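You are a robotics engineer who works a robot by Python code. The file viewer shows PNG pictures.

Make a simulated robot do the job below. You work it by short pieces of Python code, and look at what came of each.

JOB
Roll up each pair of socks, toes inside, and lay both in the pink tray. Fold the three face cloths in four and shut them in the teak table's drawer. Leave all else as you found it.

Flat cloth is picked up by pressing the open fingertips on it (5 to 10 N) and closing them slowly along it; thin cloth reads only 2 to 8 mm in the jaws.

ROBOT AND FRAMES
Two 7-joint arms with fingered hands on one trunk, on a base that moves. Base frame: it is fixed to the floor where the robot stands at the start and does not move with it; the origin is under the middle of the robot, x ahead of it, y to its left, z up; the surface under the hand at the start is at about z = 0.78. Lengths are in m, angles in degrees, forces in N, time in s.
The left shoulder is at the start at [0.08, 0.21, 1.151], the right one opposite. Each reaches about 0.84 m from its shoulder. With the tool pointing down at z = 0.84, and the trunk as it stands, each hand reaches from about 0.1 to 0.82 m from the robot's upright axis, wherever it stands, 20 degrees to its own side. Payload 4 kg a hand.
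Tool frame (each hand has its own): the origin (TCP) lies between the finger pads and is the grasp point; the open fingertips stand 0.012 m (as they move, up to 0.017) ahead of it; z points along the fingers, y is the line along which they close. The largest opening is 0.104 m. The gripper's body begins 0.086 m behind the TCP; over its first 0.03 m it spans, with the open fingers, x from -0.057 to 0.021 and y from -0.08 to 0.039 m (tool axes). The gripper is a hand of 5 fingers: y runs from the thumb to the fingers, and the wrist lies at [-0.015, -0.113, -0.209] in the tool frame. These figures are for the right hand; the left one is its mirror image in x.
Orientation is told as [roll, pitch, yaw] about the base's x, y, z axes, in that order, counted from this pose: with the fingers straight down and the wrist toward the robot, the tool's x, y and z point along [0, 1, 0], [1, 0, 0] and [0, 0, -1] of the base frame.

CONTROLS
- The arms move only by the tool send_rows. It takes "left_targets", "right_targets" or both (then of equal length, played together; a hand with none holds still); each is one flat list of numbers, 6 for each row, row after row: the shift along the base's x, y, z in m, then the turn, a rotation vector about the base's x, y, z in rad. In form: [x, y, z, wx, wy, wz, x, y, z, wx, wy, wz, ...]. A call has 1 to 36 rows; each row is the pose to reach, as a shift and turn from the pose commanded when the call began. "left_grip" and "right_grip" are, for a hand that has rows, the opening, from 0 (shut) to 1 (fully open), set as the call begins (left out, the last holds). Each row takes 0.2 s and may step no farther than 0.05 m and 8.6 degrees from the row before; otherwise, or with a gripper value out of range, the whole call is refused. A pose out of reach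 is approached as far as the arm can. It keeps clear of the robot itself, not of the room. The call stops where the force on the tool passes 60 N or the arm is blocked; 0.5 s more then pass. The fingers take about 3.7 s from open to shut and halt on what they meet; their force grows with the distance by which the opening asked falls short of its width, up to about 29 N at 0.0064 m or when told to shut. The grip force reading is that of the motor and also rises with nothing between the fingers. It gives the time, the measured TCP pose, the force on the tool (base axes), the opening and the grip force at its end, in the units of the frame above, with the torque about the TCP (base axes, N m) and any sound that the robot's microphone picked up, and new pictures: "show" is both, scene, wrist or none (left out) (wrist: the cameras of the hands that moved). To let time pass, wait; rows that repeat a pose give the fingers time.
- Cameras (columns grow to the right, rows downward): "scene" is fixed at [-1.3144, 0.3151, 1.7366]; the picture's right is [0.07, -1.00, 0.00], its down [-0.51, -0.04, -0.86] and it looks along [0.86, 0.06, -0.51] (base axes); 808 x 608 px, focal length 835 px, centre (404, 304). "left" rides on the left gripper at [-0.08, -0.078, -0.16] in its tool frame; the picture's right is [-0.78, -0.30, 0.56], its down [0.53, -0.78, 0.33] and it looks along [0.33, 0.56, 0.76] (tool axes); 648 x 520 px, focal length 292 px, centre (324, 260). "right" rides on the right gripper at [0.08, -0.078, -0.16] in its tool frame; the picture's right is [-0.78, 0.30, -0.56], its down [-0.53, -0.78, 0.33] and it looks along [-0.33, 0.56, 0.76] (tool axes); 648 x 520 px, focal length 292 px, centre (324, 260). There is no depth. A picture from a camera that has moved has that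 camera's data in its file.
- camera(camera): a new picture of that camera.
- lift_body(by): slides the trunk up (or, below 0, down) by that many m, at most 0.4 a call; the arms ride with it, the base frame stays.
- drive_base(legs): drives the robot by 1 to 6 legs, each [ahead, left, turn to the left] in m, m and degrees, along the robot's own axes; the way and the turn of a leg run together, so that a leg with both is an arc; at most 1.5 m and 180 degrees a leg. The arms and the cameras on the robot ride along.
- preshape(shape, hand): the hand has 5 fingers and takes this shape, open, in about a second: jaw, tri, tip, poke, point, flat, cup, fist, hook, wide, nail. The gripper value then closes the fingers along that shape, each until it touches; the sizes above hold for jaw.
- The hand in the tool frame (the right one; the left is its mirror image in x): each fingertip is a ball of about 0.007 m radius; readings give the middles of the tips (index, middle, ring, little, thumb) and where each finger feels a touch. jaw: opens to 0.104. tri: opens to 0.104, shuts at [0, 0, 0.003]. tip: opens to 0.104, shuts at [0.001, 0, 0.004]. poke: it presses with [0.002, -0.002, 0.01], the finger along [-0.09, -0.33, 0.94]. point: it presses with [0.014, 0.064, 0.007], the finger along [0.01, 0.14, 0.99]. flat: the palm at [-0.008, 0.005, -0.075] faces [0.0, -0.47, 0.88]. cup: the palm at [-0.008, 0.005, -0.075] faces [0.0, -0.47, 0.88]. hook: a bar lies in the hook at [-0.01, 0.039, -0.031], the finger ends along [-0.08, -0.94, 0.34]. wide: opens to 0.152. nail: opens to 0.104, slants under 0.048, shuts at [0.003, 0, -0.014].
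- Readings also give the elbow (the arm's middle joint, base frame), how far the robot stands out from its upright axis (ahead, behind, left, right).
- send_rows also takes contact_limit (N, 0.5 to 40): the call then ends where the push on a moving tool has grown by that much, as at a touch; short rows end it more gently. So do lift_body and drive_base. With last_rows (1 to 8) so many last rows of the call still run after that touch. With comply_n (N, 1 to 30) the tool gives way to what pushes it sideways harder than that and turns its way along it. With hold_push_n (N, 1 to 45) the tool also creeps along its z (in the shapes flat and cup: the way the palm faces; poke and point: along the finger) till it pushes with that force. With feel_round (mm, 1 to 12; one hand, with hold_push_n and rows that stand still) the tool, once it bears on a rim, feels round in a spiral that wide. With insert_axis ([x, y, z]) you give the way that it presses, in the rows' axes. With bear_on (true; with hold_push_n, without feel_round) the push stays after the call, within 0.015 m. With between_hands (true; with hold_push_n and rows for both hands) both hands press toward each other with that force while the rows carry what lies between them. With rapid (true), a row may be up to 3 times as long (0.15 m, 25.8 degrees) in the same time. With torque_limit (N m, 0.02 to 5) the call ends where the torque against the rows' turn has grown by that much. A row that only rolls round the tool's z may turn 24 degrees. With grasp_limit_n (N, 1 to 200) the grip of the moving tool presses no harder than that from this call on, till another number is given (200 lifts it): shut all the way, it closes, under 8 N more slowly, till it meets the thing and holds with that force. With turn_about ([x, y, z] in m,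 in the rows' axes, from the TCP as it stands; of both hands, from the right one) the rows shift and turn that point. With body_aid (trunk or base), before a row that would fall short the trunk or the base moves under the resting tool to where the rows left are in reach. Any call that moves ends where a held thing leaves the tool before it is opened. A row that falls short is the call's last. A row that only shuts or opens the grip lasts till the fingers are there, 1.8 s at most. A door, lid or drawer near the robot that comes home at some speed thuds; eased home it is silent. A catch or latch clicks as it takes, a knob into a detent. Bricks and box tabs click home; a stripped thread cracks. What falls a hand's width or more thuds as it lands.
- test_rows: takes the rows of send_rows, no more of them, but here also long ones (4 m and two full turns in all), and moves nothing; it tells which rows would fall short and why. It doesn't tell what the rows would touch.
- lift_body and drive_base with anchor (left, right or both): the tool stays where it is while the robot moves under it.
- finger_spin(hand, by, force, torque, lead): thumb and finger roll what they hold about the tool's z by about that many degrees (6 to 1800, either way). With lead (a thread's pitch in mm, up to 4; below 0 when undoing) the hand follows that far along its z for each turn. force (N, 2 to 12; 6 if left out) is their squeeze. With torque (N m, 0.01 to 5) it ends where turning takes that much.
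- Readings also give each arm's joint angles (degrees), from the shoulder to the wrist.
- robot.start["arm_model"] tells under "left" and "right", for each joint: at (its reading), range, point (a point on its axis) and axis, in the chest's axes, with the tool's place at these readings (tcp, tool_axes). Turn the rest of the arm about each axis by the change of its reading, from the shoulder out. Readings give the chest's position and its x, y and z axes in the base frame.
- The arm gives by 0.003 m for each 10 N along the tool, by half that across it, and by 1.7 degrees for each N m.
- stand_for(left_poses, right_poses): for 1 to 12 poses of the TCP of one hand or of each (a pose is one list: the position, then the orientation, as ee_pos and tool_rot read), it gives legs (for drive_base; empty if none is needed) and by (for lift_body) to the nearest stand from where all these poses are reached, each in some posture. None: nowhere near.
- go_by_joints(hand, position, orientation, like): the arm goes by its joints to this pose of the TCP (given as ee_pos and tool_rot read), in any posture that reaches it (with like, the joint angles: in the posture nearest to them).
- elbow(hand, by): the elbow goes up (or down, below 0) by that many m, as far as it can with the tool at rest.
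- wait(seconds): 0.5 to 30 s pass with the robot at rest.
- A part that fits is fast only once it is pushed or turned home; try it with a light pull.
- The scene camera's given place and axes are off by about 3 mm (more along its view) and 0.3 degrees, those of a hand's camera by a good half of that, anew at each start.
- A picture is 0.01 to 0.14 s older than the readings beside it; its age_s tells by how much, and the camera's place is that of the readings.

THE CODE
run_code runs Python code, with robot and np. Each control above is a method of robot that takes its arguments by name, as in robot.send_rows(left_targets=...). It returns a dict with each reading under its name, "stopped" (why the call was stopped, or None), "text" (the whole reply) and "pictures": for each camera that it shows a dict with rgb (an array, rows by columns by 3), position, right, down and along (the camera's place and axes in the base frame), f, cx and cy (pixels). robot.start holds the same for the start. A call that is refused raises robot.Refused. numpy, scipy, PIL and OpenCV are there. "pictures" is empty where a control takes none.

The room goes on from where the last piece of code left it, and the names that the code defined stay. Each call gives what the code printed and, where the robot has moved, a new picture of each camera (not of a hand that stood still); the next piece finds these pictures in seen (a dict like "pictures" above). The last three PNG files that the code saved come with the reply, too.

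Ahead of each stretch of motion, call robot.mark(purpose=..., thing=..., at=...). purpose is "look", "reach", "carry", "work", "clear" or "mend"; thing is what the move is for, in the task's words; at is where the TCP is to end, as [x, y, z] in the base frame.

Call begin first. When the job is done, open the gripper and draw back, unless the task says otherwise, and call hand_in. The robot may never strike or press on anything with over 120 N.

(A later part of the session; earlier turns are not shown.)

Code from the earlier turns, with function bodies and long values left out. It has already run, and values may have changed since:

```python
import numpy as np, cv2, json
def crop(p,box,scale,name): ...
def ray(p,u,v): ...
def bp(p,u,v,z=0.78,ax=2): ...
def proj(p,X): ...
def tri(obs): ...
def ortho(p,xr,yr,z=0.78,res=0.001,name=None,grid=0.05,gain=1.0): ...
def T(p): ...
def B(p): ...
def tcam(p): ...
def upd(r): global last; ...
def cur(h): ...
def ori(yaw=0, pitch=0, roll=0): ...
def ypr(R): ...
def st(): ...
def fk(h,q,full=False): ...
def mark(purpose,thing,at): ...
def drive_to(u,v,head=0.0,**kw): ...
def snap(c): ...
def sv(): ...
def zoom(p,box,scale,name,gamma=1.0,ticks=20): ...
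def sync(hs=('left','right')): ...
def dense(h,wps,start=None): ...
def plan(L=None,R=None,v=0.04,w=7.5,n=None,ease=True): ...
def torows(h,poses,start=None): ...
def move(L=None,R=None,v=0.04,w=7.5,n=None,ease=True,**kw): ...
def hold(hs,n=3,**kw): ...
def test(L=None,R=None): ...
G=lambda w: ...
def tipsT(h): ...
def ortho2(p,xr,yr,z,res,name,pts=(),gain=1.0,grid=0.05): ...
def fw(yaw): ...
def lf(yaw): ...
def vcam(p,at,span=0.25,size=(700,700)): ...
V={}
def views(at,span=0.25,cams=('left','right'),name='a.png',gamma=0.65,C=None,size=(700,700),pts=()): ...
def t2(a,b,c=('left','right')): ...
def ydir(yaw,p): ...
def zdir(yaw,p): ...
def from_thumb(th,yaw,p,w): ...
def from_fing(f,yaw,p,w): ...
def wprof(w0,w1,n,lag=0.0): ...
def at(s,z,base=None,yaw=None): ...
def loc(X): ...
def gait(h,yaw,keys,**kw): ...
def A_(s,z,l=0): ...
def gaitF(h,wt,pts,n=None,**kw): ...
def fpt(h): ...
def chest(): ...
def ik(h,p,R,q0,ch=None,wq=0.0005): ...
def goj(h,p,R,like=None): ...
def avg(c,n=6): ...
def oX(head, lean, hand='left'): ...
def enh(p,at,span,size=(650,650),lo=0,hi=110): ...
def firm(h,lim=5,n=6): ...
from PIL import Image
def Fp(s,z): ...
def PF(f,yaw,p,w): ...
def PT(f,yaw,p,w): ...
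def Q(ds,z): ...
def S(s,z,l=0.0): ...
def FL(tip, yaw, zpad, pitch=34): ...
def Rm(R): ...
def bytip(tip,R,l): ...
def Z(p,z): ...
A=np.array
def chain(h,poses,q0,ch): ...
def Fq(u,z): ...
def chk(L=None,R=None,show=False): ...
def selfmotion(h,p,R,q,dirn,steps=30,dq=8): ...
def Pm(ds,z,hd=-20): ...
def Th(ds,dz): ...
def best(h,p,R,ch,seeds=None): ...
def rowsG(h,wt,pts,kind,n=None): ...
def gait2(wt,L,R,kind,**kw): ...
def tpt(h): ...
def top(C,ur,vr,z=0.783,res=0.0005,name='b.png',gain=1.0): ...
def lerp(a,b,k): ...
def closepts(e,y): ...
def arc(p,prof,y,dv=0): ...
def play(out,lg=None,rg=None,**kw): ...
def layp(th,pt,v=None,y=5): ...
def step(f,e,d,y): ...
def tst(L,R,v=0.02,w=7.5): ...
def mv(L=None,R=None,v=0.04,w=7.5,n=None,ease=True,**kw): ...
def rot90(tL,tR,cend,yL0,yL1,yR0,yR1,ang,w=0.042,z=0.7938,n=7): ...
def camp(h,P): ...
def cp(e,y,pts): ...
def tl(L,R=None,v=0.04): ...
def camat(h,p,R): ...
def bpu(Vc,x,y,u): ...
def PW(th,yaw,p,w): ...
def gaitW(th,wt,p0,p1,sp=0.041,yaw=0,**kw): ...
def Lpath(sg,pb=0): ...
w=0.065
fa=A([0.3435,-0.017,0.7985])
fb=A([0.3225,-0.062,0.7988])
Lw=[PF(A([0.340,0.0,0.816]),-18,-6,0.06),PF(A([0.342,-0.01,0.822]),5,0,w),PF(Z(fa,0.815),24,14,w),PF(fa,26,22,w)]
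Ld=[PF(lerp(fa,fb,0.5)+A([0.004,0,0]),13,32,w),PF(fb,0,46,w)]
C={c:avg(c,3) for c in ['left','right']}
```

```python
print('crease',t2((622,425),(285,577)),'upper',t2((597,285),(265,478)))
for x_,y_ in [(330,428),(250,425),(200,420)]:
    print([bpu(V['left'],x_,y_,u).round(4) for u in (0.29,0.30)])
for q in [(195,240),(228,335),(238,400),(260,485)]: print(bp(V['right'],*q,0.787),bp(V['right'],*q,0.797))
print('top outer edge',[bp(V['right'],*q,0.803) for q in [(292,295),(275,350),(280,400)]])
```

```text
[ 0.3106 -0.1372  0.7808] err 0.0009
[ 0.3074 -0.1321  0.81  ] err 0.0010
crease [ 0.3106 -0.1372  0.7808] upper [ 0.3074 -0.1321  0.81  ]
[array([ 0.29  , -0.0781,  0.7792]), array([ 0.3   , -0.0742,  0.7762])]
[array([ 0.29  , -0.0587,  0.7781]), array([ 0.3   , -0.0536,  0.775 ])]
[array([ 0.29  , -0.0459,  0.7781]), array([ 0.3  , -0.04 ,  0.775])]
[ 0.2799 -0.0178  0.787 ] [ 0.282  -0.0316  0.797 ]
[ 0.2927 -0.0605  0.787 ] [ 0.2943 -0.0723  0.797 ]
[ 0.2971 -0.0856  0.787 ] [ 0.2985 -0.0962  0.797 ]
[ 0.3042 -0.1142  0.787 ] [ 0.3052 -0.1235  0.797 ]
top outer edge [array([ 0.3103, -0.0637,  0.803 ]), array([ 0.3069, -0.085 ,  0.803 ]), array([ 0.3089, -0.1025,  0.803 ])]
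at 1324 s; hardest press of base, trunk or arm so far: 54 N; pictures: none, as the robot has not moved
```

```python
y=0;e=A([0.3225,-0.062,0.7993])
mark('reach','yellow face cloth',from_fing(e,0,55,0.012))
mv(L=[PF(A([0.3245,-0.062,0.8055]),0,46,w),PF(A([0.329,-0.063,0.8055]),0,46,w),PF(A([0.3295,-0.063,0.799]),0,47,w),PF(A([0.3225,-0.063,0.799]),0,53,w)],v=0.006,w=4)
e=A([0.3225,-0.063,0.7993])
gaitF('left',0.0,cp(e,0,[(0,0,55),(1,0,55),(2.5,0,55),(4,0.001,55),(5,0.003,55)]),grasp_limit_n=12)
firm('left',10)
st();print(tipsT('left'))
C={c:avg(c,3) for c in ['left','right']}
views(A([0.32,-0.07,0.79]),0.16,['left','right'],'a.png',C=C,gamma=0.6);
```

```text
left grip 12.2 0.0 [[-0.0073, 0.0036, 0.0045], [0.0125, 0.0047, 0.0055], [0.0282, 0.0022, 0.0004], [0.0427, 0.0019, -0.0115], [-0.0002, -0.0181, 0.0041]]
t 1329.8 stopped None base [-0.1383  0.075 ] 12.1 chest z 1.2319
left [ 0.3109 -0.0645  0.7997] [-0.1 55.  -0.1] F [-1.  -1.3  4.1] w 0.0 gf 12.2 jaw q [-38.5, 27.1, -63.1, 44.0, -66.8, -86.1, 120.2] elb [0.056 0.221 0.961]
right [ 0.4249 -0.1999  0.8686] [80.  17.9  0. ] F [-1.7  3.3  0. ] w 0.0496 gf 0.2 jaw q [34.7, 53.2, -25.3, 35.1, 74.0, -96.3, -99.8] elb [ 0.125 -0.27   1.038]
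[[ 0.3166 -0.0718  0.8001]
 [ 0.3182 -0.052   0.8004]
 [ 0.3126 -0.0363  0.8012]
 [ 0.3027 -0.0217  0.8078]
 [ 0.3039 -0.0647  0.7825]]
at 1330 s; hardest press of base, trunk or arm so far: 54 N; pictures: scene, left, a.png
```

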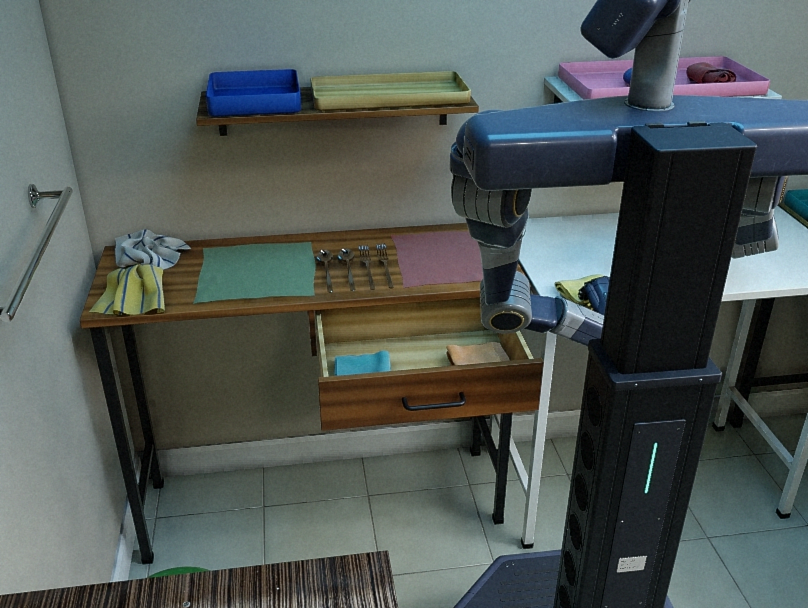

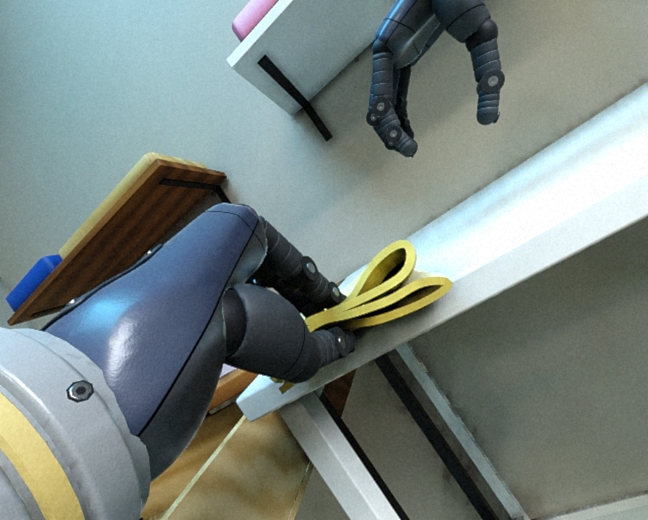

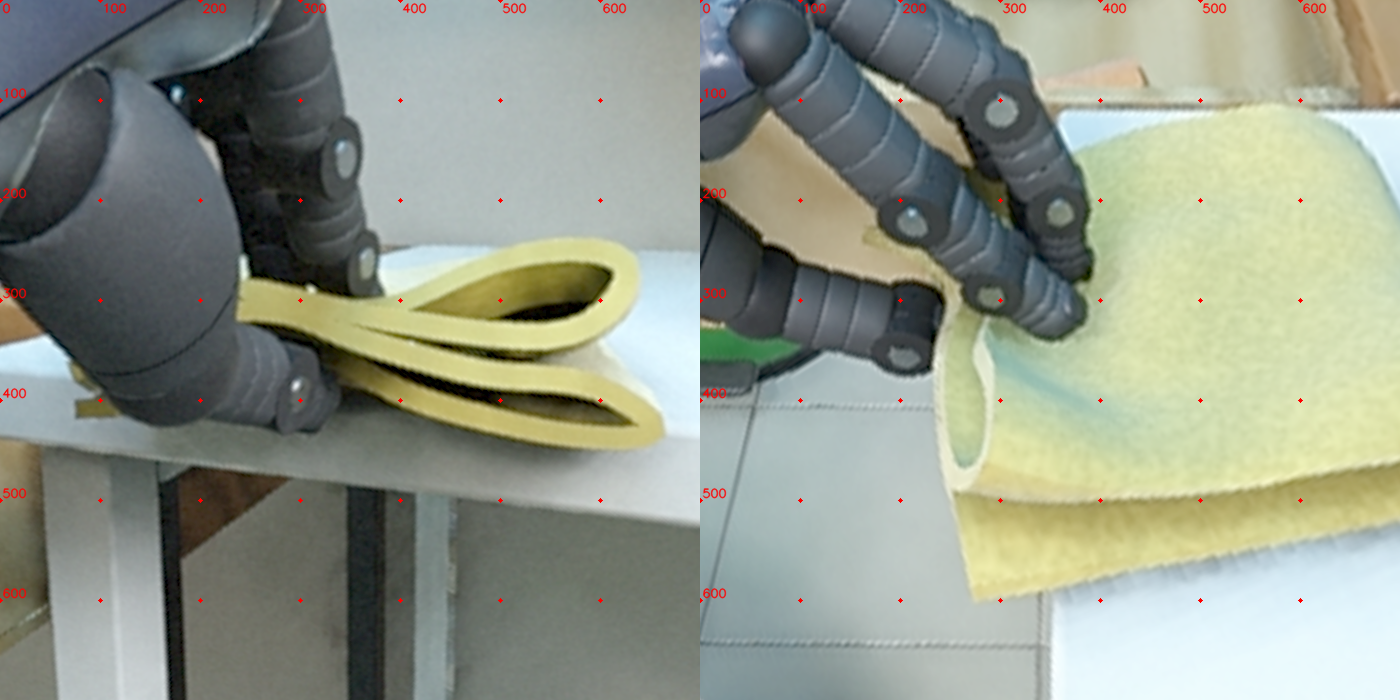

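```python
VD=0.338
mark('carry','yellow face cloth',A([0.27,VD,0.667]))
Lw=[(A([0.313,-0.064,0.825]),ori(0,52)),(A([0.325,-0.055,0.875]),ori(-2,45)),(A([0.335,-0.01,0.915]),ori(-5,40))]
mv(L=Lw,v=0.022,w=5)
st();print(tipsT('left'))
C={c:avg(c,3) for c in ['left','right']}
views(A([0.345,-0.02,0.875]),0.22,['left','right'],'a.png',C=C,gamma=0.6);
```

```text
t 1332.6 stopped None base [-0.1383  0.075 ] 12.1 chest z 1.2313
left [ 0.3349 -0.0098  0.9146] [-5.4 40.1  0.3] F [-0.4 -1.9  1.2] w 0.0 gf 11.8 jaw q [-3.6, 14.4, -63.6, 92.3, -59.0, -66.8, 74.5] elb [0.012 0.301 0.939]
right [ 0.4251 -0.1999  0.8685] [80.  17.9  0. ] F [-1.7  3.3  0.1] w 0.0496 gf 0.2 jaw q [34.7, 53.2, -25.3, 35.2, 74.0, -96.4, -99.7] elb [ 0.124 -0.271  1.037]
[[ 0.3396 -0.0174  0.9135]
 [ 0.3427  0.001   0.9131]
 [ 0.3375  0.0181  0.9151]
 [ 0.3328  0.0332  0.9248]
 [ 0.3237 -0.009   0.8998]]
at 1333 s; hardest press of base, trunk or arm so far: 54 N; pictures: scene, left, a.png
```

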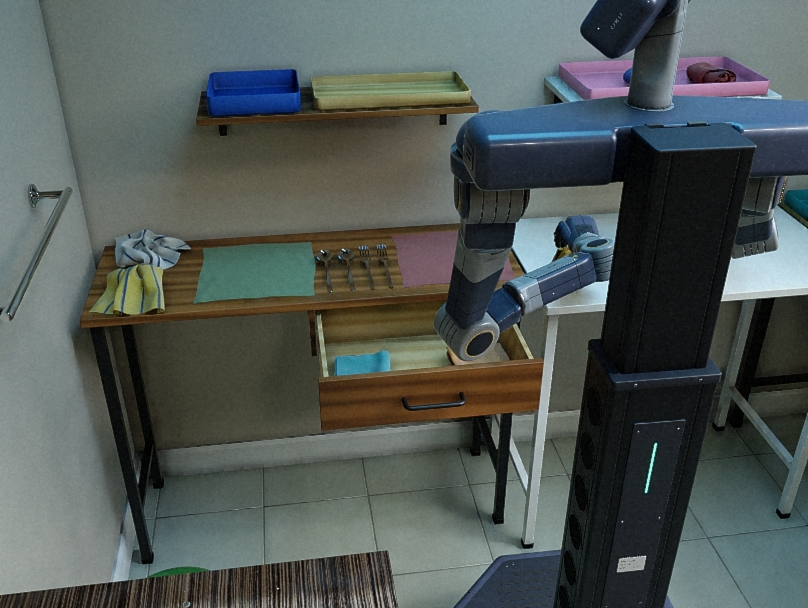

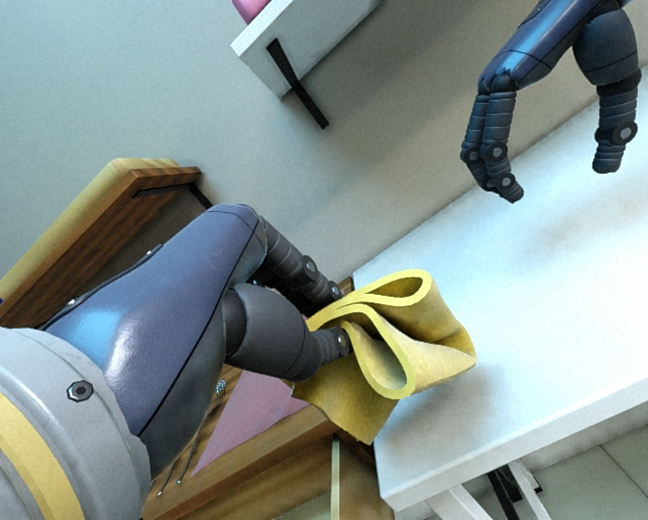

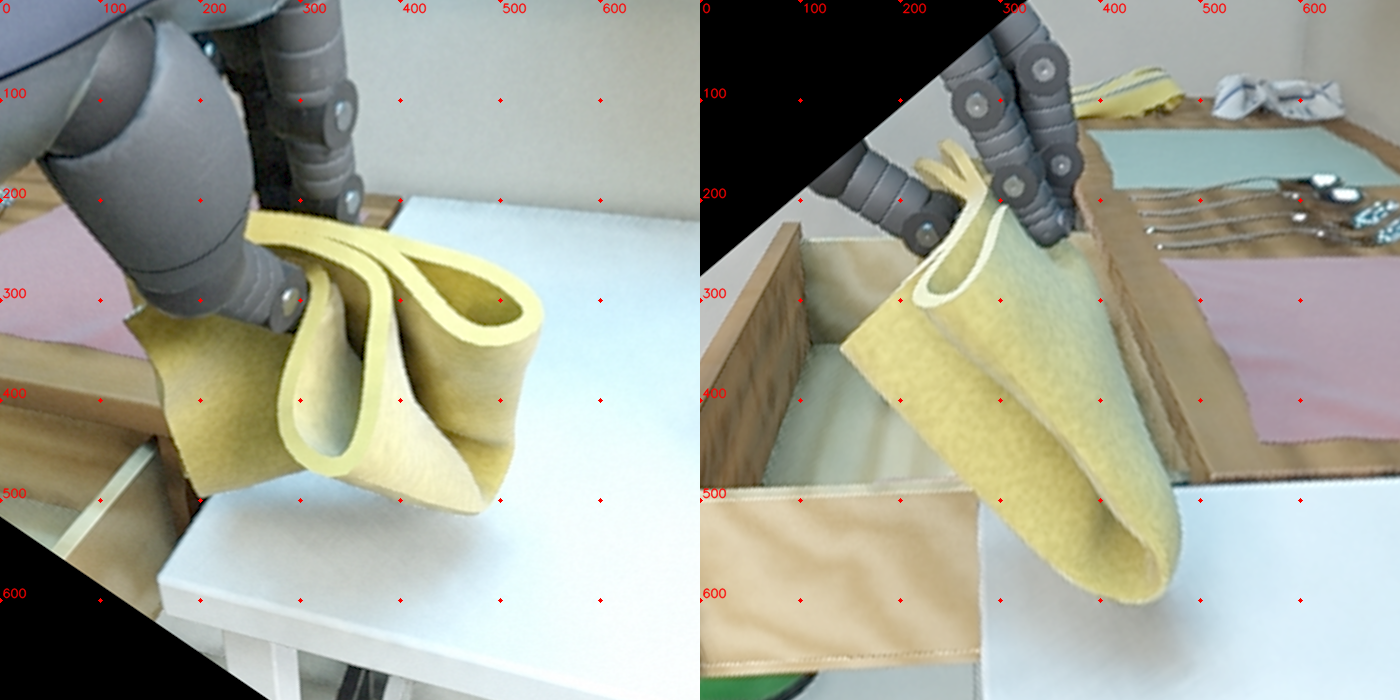

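```python
Lw=[(A([0.335,0.10,0.925]),ori(-7,28)),(A([0.335,0.26,0.905]),ori(-9,16)),(A([0.335,VD,0.83]),ori(-10,12))]
Rw=[(A([0.415,-0.17,0.875]),ori(82,19)),(A([0.40,-0.07,0.88]),ori(87,22)),(A([0.385,0.03,0.86]),ori(92,25))]
mv(L=Lw,R=Rw,v=0.03,w=5)
st();print(tipsT('left'))
C={c:avg(c,3) for c in ['left','right']}
views(A([0.335,VD,0.78]),0.22,['left','right'],'a.png',C=C,gamma=0.6);
```

```text
t 1337.5 stopped None base [-0.1383  0.075 ] 12.1 chest z 1.2321
left [0.3347 0.3377 0.8301] [-10.1  12.    0. ] F [ 1.2 -1.9 -0.4] w 0.0 gf 11.6 jaw q [37.5, -3.0, -15.5, 104.2, 26.6, -59.9, -36.8] elb [-0.087  0.272  0.934]
right [0.3847 0.0304 0.8595] [91.9 24.9  0.1] F [-1.5  3.5  0.4] w 0.0496 gf 0.1 jaw q [16.6, 38.8, -27.5, 53.8, 78.7, -87.1, -89.3] elb [ 0.105 -0.191  0.987]
[[0.3376 0.33   0.8266]
 [0.3409 0.3478 0.8258]
 [0.3399 0.3647 0.8306]
 [0.3417 0.3798 0.8417]
 [0.318  0.3394 0.8217]]
at 1339 s; hardest press of base, trunk or arm so far: 54 N; pictures: scene, right, left, a.png
```

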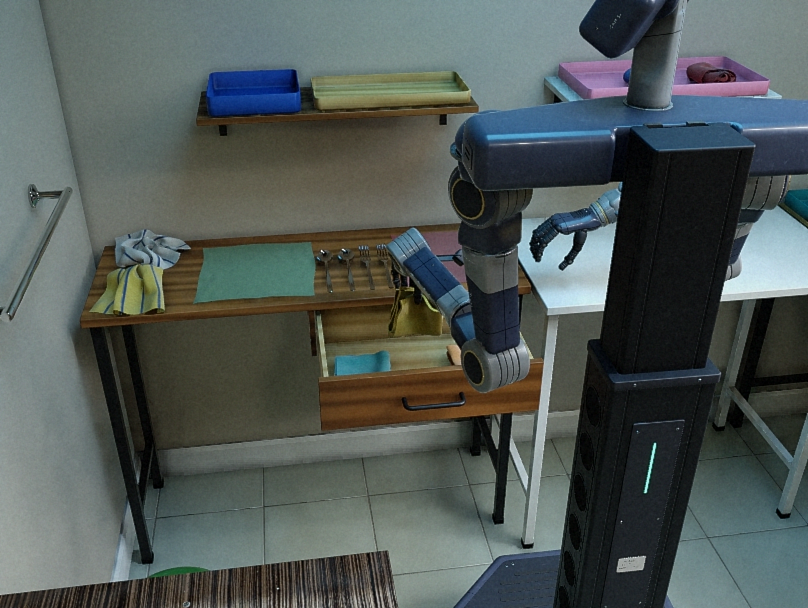

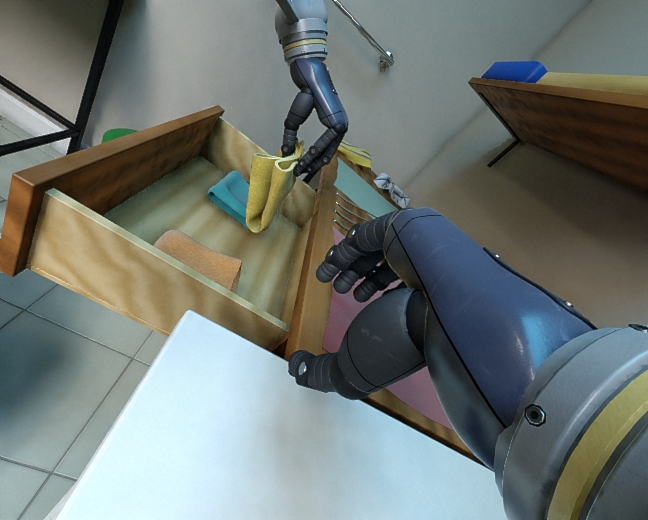

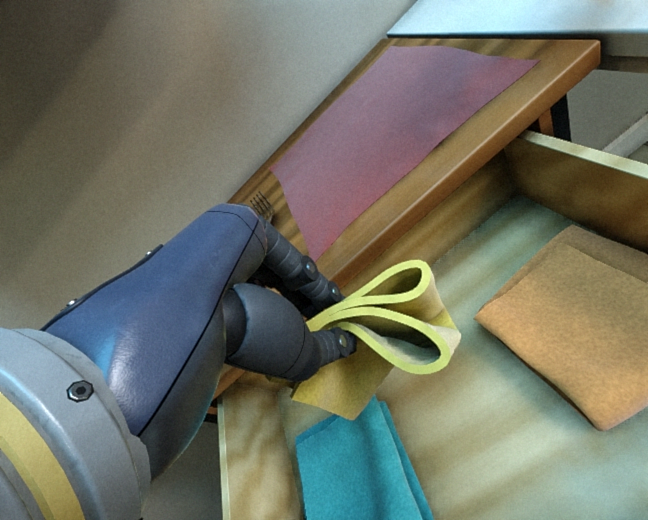

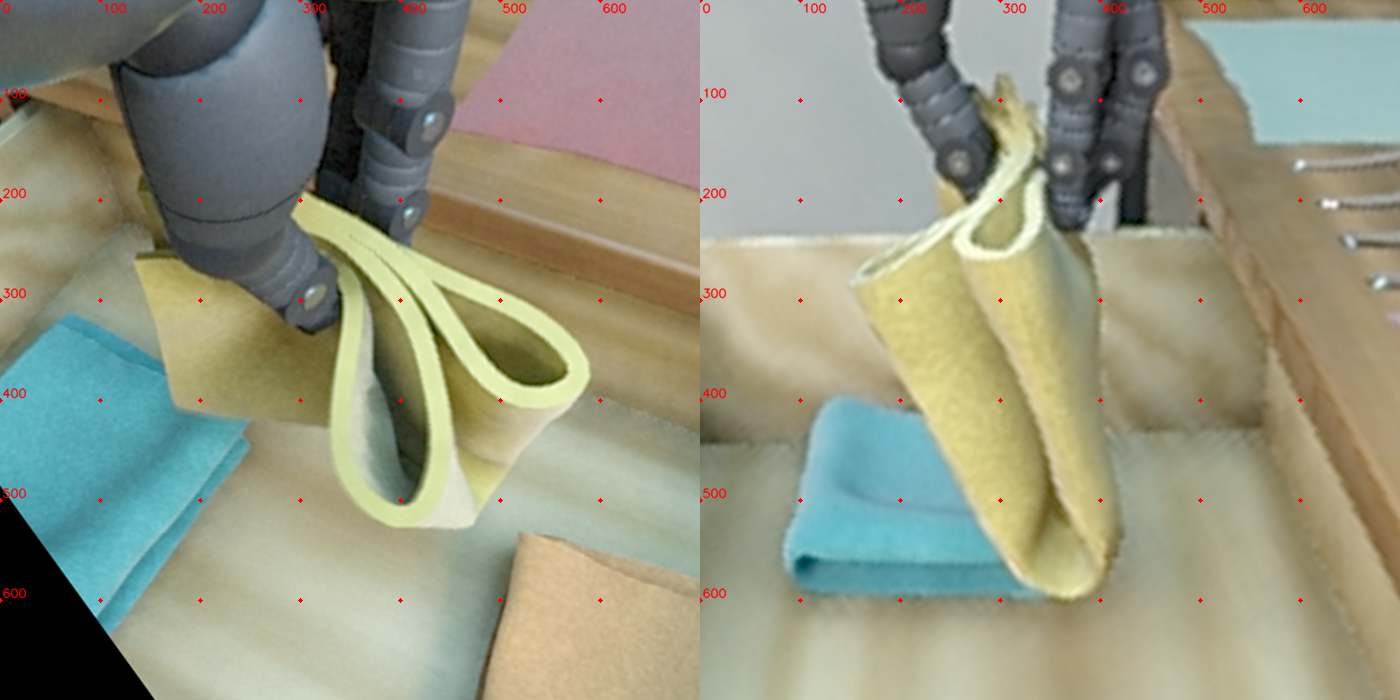

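```python
for n,a,b in [('lower tube',(400,525),(153,285)),('upper tube',(575,390),(290,255)),('fold right',(465,522),(370,597)),('bottom corner',(137,258),(238,182))]:
    print(n,t2(a,b))
for u in (0.32,0.335,0.35): print('fold left',bpu(V['left'],178,408,u))
print('teal',bp(V['left'],247,440,0.65),bp(V['left'],115,625,0.65),'orange',bp(V['left'],520,535,0.655),bp(V['left'],478,690,0.655))
views(A([0.335,VD,0.76]),0.3,['scene'],'b.png',C={'scene':avg('scene',4)},gamma=0.6);
```

```text
[0.2762 0.2963 0.818 ] err 0.0017
lower tube [0.2762 0.2963 0.818 ]
[0.3145 0.2728 0.8343] err 0.0014
upper tube [0.3145 0.2728 0.8343]
[0.3325 0.2884 0.7171] err 0.0065
fold right [0.3325 0.2884 0.7171]
[0.3038 0.385  0.8242] err 0.0043
bottom corner [0.3038 0.385  0.8242]
fold left [0.32   0.4072 0.7153]
fold left [0.335  0.4255 0.679 ]
fold left [0.35   0.4439 0.6427]
teal [0.3468 0.3999 0.65  ] [0.247  0.4042 0.65  ] orange [0.3578 0.2653 0.655 ] [0.2899 0.2594 0.655 ]
at 1339 s; hardest press of base, trunk or arm so far: 54 N; pictures: b.png
```

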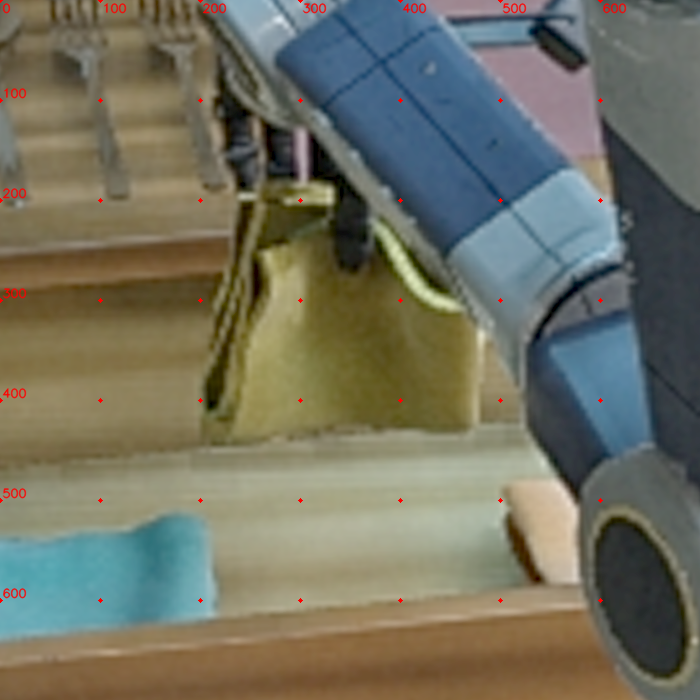

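```python
y=-10
Lw=[(A([0.355,0.326,0.795]),ori(y,22)),(A([0.358,0.323,0.757]),ori(y,26)),(A([0.338,0.327,0.741]),ori(y,23)),(A([0.314,0.331,0.72]),ori(y,17))]
mv(L=Lw,v=0.015,w=4)
st()
C={c:avg(c,3) for c in ['left','right']}
views(A([0.33,0.335,0.68]),0.22,['left','right'],'a.png',C=C,gamma=0.6);
```

```text
t 1341.9 stopped None base [-0.1383  0.075 ] 12.1 chest z 1.2313
left [0.3138 0.3307 0.7195] [-10.   17.   -0.1] F [ 1.7 -1.8  0.3] w 0.0 gf 12.1 jaw q [41.9, -11.1, -14.3, 86.7, 47.0, -39.5, -66.0] elb [-0.116  0.242  0.941]
right [0.3847 0.0303 0.8595] [91.9 24.9  0.1] F [-1.5  3.4  0.4] w 0.0496 gf 0.0 jaw q [16.6, 38.9, -27.5, 53.8, 78.7, -87.1, -89.1] elb [ 0.105 -0.191  0.987]
at 1342 s; hardest press of base, trunk or arm so far: 54 N; pictures: scene, left, a.png
```

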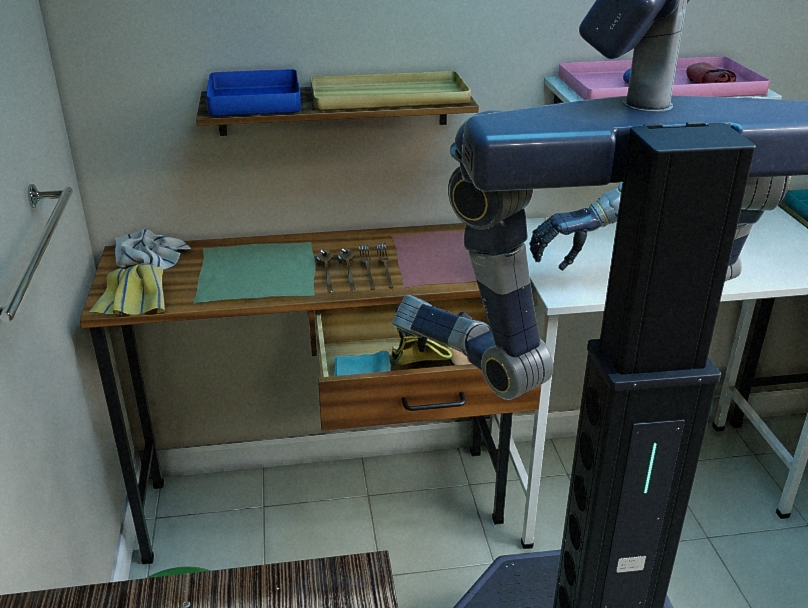

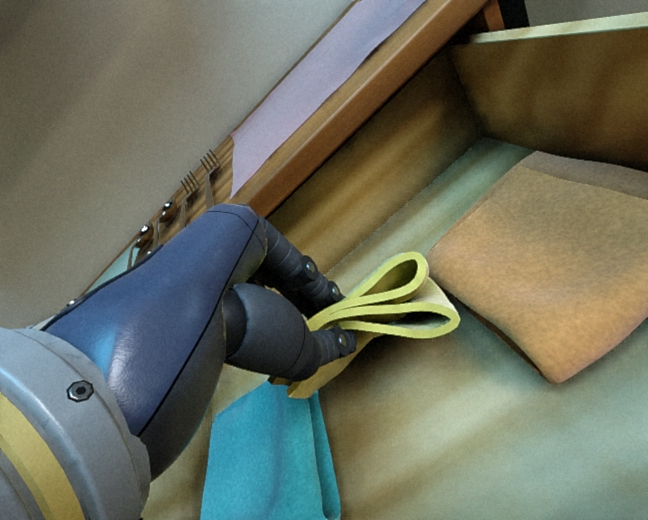

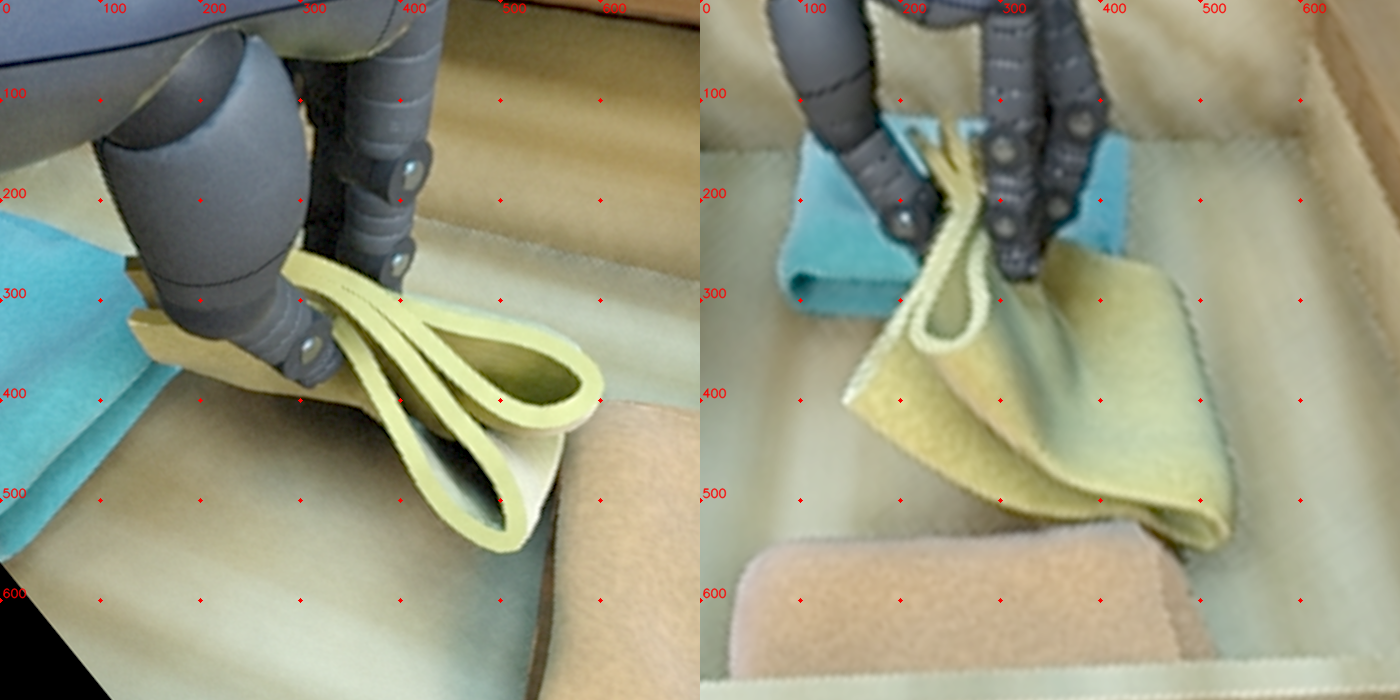

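```python
print('fold right',bp(V['right'],520,545,0.648),'fold left',bp(V['right'],465,272,0.66))
Lw=[(A([0.296,0.335,0.697]),ori(y,10)),(A([0.286,0.338,0.677]),ori(y,5)),(A([0.284,0.339,0.669]),ori(y,3))]
mv(L=Lw,v=0.012,w=4)
st();print(tipsT('left'))
C={c:avg(c,3) for c in ['left','right']}
views(A([0.31,0.335,0.66]),0.22,['left','right'],'a.png',C=C,gamma=0.6);
```

```text
fold right [0.3778 0.276  0.648 ] fold left [0.3752 0.4151 0.66  ]
t 1344.0 stopped None base [-0.1383  0.075 ] 12.1 chest z 1.2313
left [0.2842 0.3387 0.6702] [-9.9  2.8 -0.2] F [-0.3 -3.9  4.2] w 0.0 gf 12.1 jaw q [41.3, -7.8, -16.1, 81.6, 29.2, -44.1, -51.2] elb [-0.104  0.253  0.937]
right [0.3845 0.03   0.8594] [91.9 24.9  0.1] F [-1.5  3.4  0.4] w 0.0496 gf 0.0 jaw q [16.6, 38.9, -27.5, 53.8, 78.7, -87.1, -89.2] elb [ 0.105 -0.191  0.987]
[[0.2861 0.3319 0.6663]
 [0.288  0.3495 0.6655]
 [0.2893 0.3657 0.6705]
 [0.2928 0.3806 0.6816]
 [0.2652 0.3408 0.6641]]
at 1344 s; hardest press of base, trunk or arm so far: 54 N; pictures: scene, left, a.png
```

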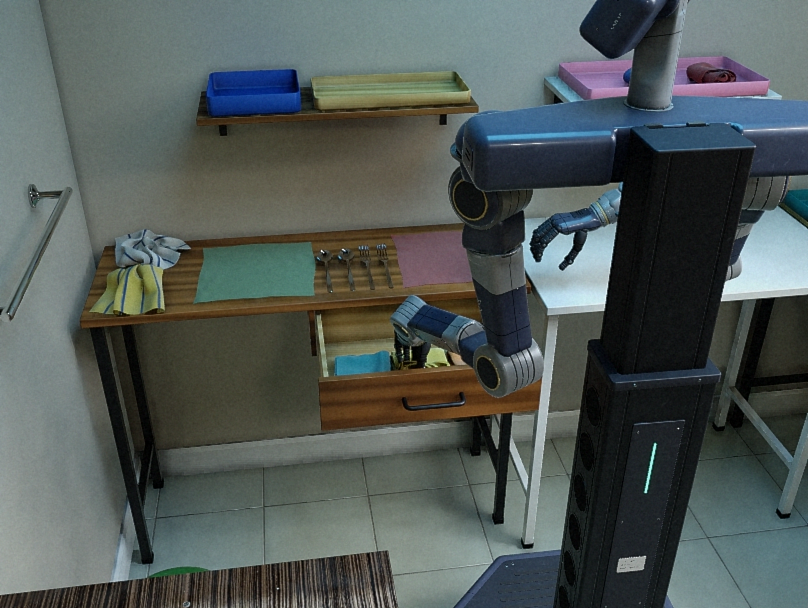

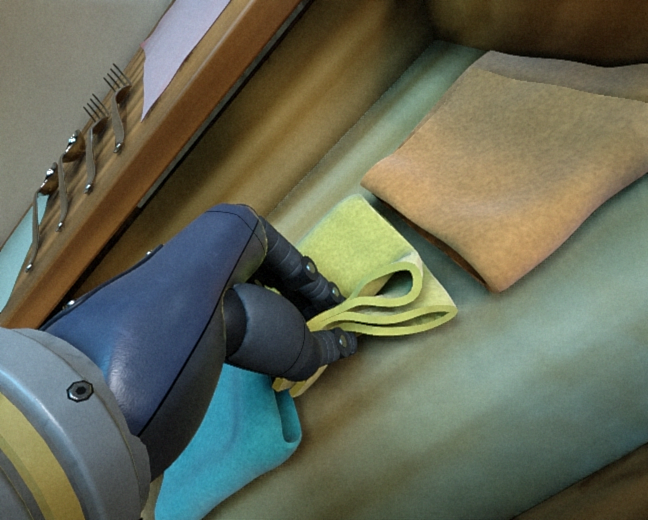

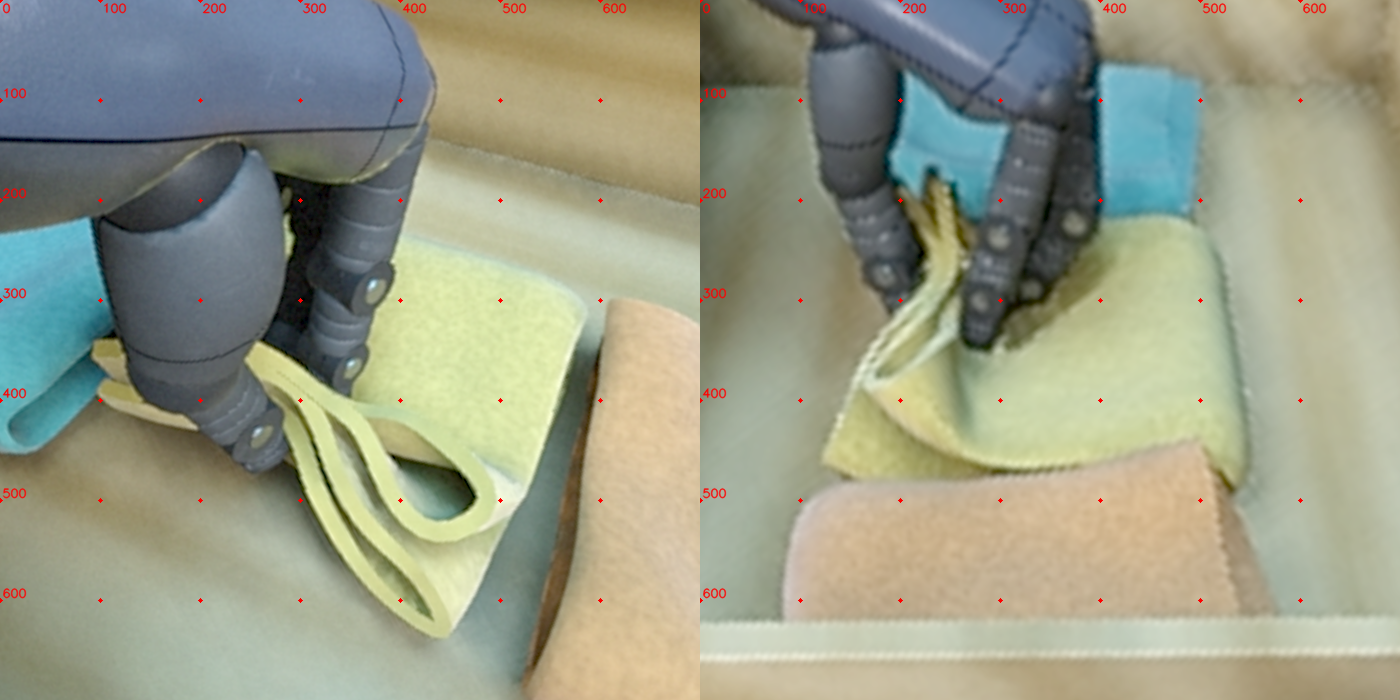

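```python
mark('clear','yellow face cloth',A([0.27,0.338,0.80]))
f=fpt('left');f=f-0.003*fw(y);print(f)
gaitF('left',0.05,[(Z(f,0.6645),-2,y),(Z(f,0.664),-7,y),(Z(f,0.664),-11,y)],grasp_limit_n=200)
C={c:avg(c,2) for c in ['left','right']}
views(A([0.30,0.335,0.66]),0.22,['left','right'],'b.png',C=C,gamma=0.6)
p=cur('left')[0]
mv(L=[(p+A([0,0,0.025]),ori(y,-10)),(p+A([0.0,0.0,0.11]),ori(-5,-5))],v=0.025,w=5)
st()
C={c:avg(c,3) for c in ['left','right']}
views(A([0.305,0.335,0.655]),0.24,['left','right'],'a.png',C=C,gamma=0.6);
```

```text
[0.2886 0.3382 0.6654]
t 1348.1 stopped None base [-0.1383  0.075 ] 12.1 chest z 1.2313
left [0.2577 0.343  0.7847] [-5.1 -4.9  0. ] F [ 1.1 -1.  -2.3] w 0.05 gf 0.1 jaw q [39.4, -8.6, -16.9, 107.1, 12.7, -70.3, -29.1] elb [-0.108  0.253  0.938]
right [0.3847 0.0302 0.8595] [91.9 24.9  0.1] F [-1.5  3.5  0.4] w 0.0496 gf 0.0 jaw q [16.6, 38.9, -27.5, 53.8, 78.7, -87.1, -89.1] elb [ 0.105 -0.191  0.987]
at 1348 s; hardest press of base, trunk or arm so far: 54 N; pictures: scene, left, b.png, a.png
```

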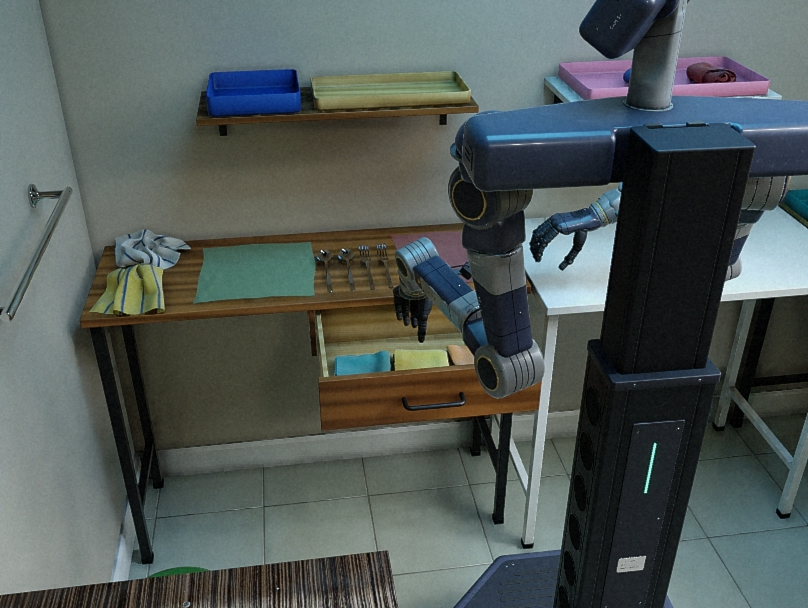

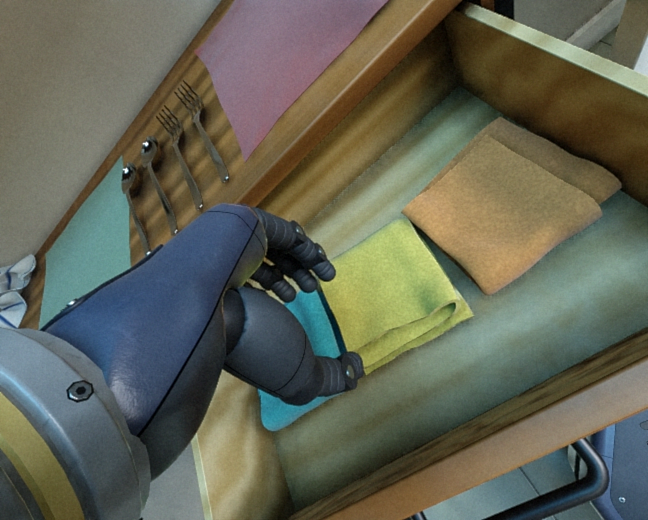

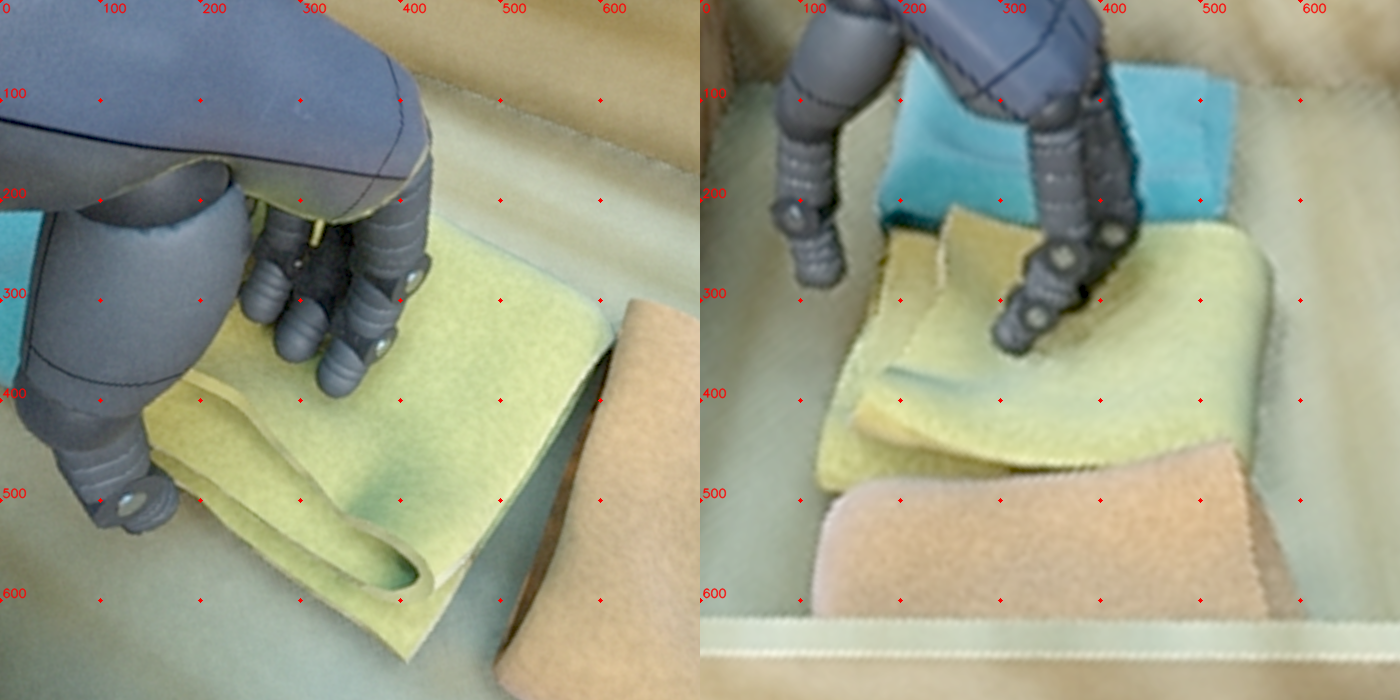

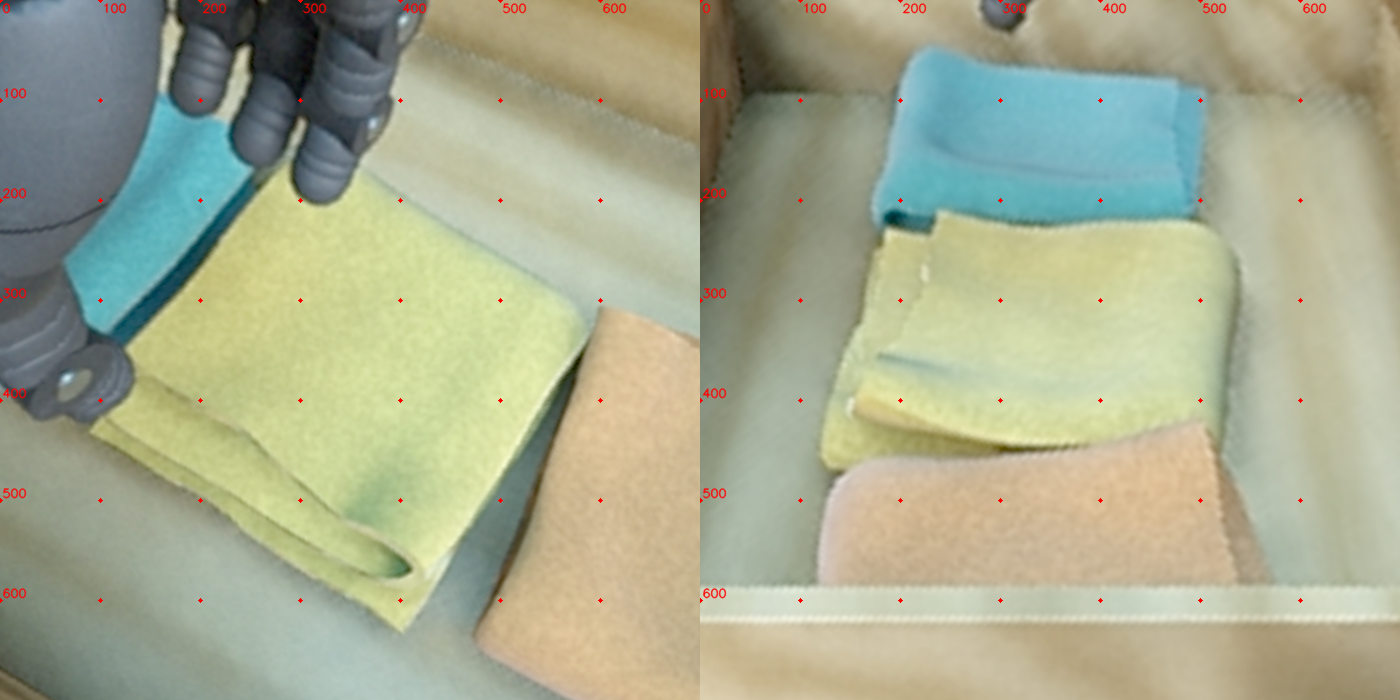

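```python
for yw,p0_,p1_ in [(0,15,40),(0,25,40),(0,35,45),(20,30,45),(35,35,45),(-20,25,40)]:
    Lw=[(A([0.20,0.34,0.825]),ori(yw*0.3,-3)),(A([0.125,0.338,0.815]),ori(yw*0.7,p0_*0.4)),(A([0.105,0.336,0.765]),ori(yw,p0_*0.9)),(A([0.125,0.336,0.732]),ori(yw,p0_)),(A([0.25,0.336,0.732]),ori(yw*0.5,(p0_+p1_)/2)),(A([0.39,0.336,0.732]),ori(0,p1_))]
    print(yw,p0_,p1_);o=plan(Lw,None,0.03,7);N=len(o['left']);idx=np.unique(np.linspace(0,N-1,min(N,36)).round().astype(int))
    print(robot.test_rows(left_targets=torows('left',[o['left'][i] for i in idx]))['text'].split('\n')[0][:400])
```

```text
0 15 40
every row is in reach
0 25 40
every row is in reach
0 35 45
every row is in reach
20 30 45
every row is in reach
35 35 45
every row is in reach
-20 25 40
every row is in reach
at 1348 s; hardest press of base, trunk or arm so far: 54 N; pictures: scene
```

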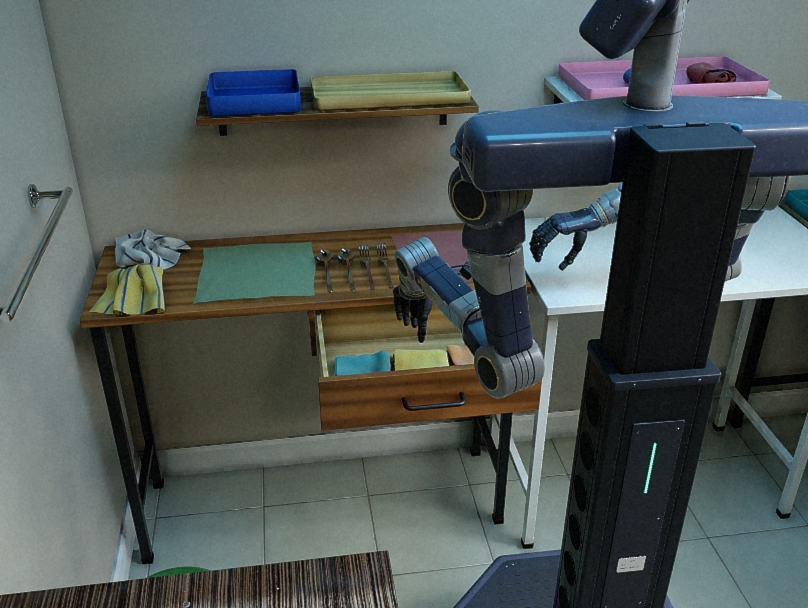

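```python
mark('reach','teak drawer front',A([0.125,0.336,0.732]))
mv(L=[(A([0.21,0.34,0.815]),ori(-2,-5)),(A([0.135,0.338,0.815]),ori(0,2))],v=0.025,w=5,lg=G(0.02))
st()
C={c:avg(c,5) for c in ['left','right']}
views(A([0.305,0.335,0.655]),0.46,['left'],'a.png',C=C,gamma=0.6,size=(1400,1000))
Image.fromarray(ortho2(C['left'],(0.19,0.42),(0.10,0.57),0.652,0.0003,None,grid=0.02,gain=1.6)).save('b.png')
```

```text
t 1351.2 stopped None base [-0.1383  0.075 ] 12.1 chest z 1.2317
left [0.1348 0.3379 0.8153] [0.  1.9 0.1] F [ 1.6 -1.6 -1.4] w 0.0191 gf 0.1 jaw q [16.5, -41.5, 11.9, 127.3, 27.8, -51.9, -33.0] elb [-0.26   0.225  1.02 ]
right [0.3847 0.0302 0.8596] [91.9 24.9  0.1] F [-1.2  3.4  0.7] w 0.0496 gf 0.1 jaw q [16.5, 39.0, -27.5, 53.6, 78.7, -87.1, -89.3] elb [ 0.106 -0.191  0.987]
at 1351 s; hardest press of base, trunk or arm so far: 54 N; pictures: scene, left, a.png, b.png
```

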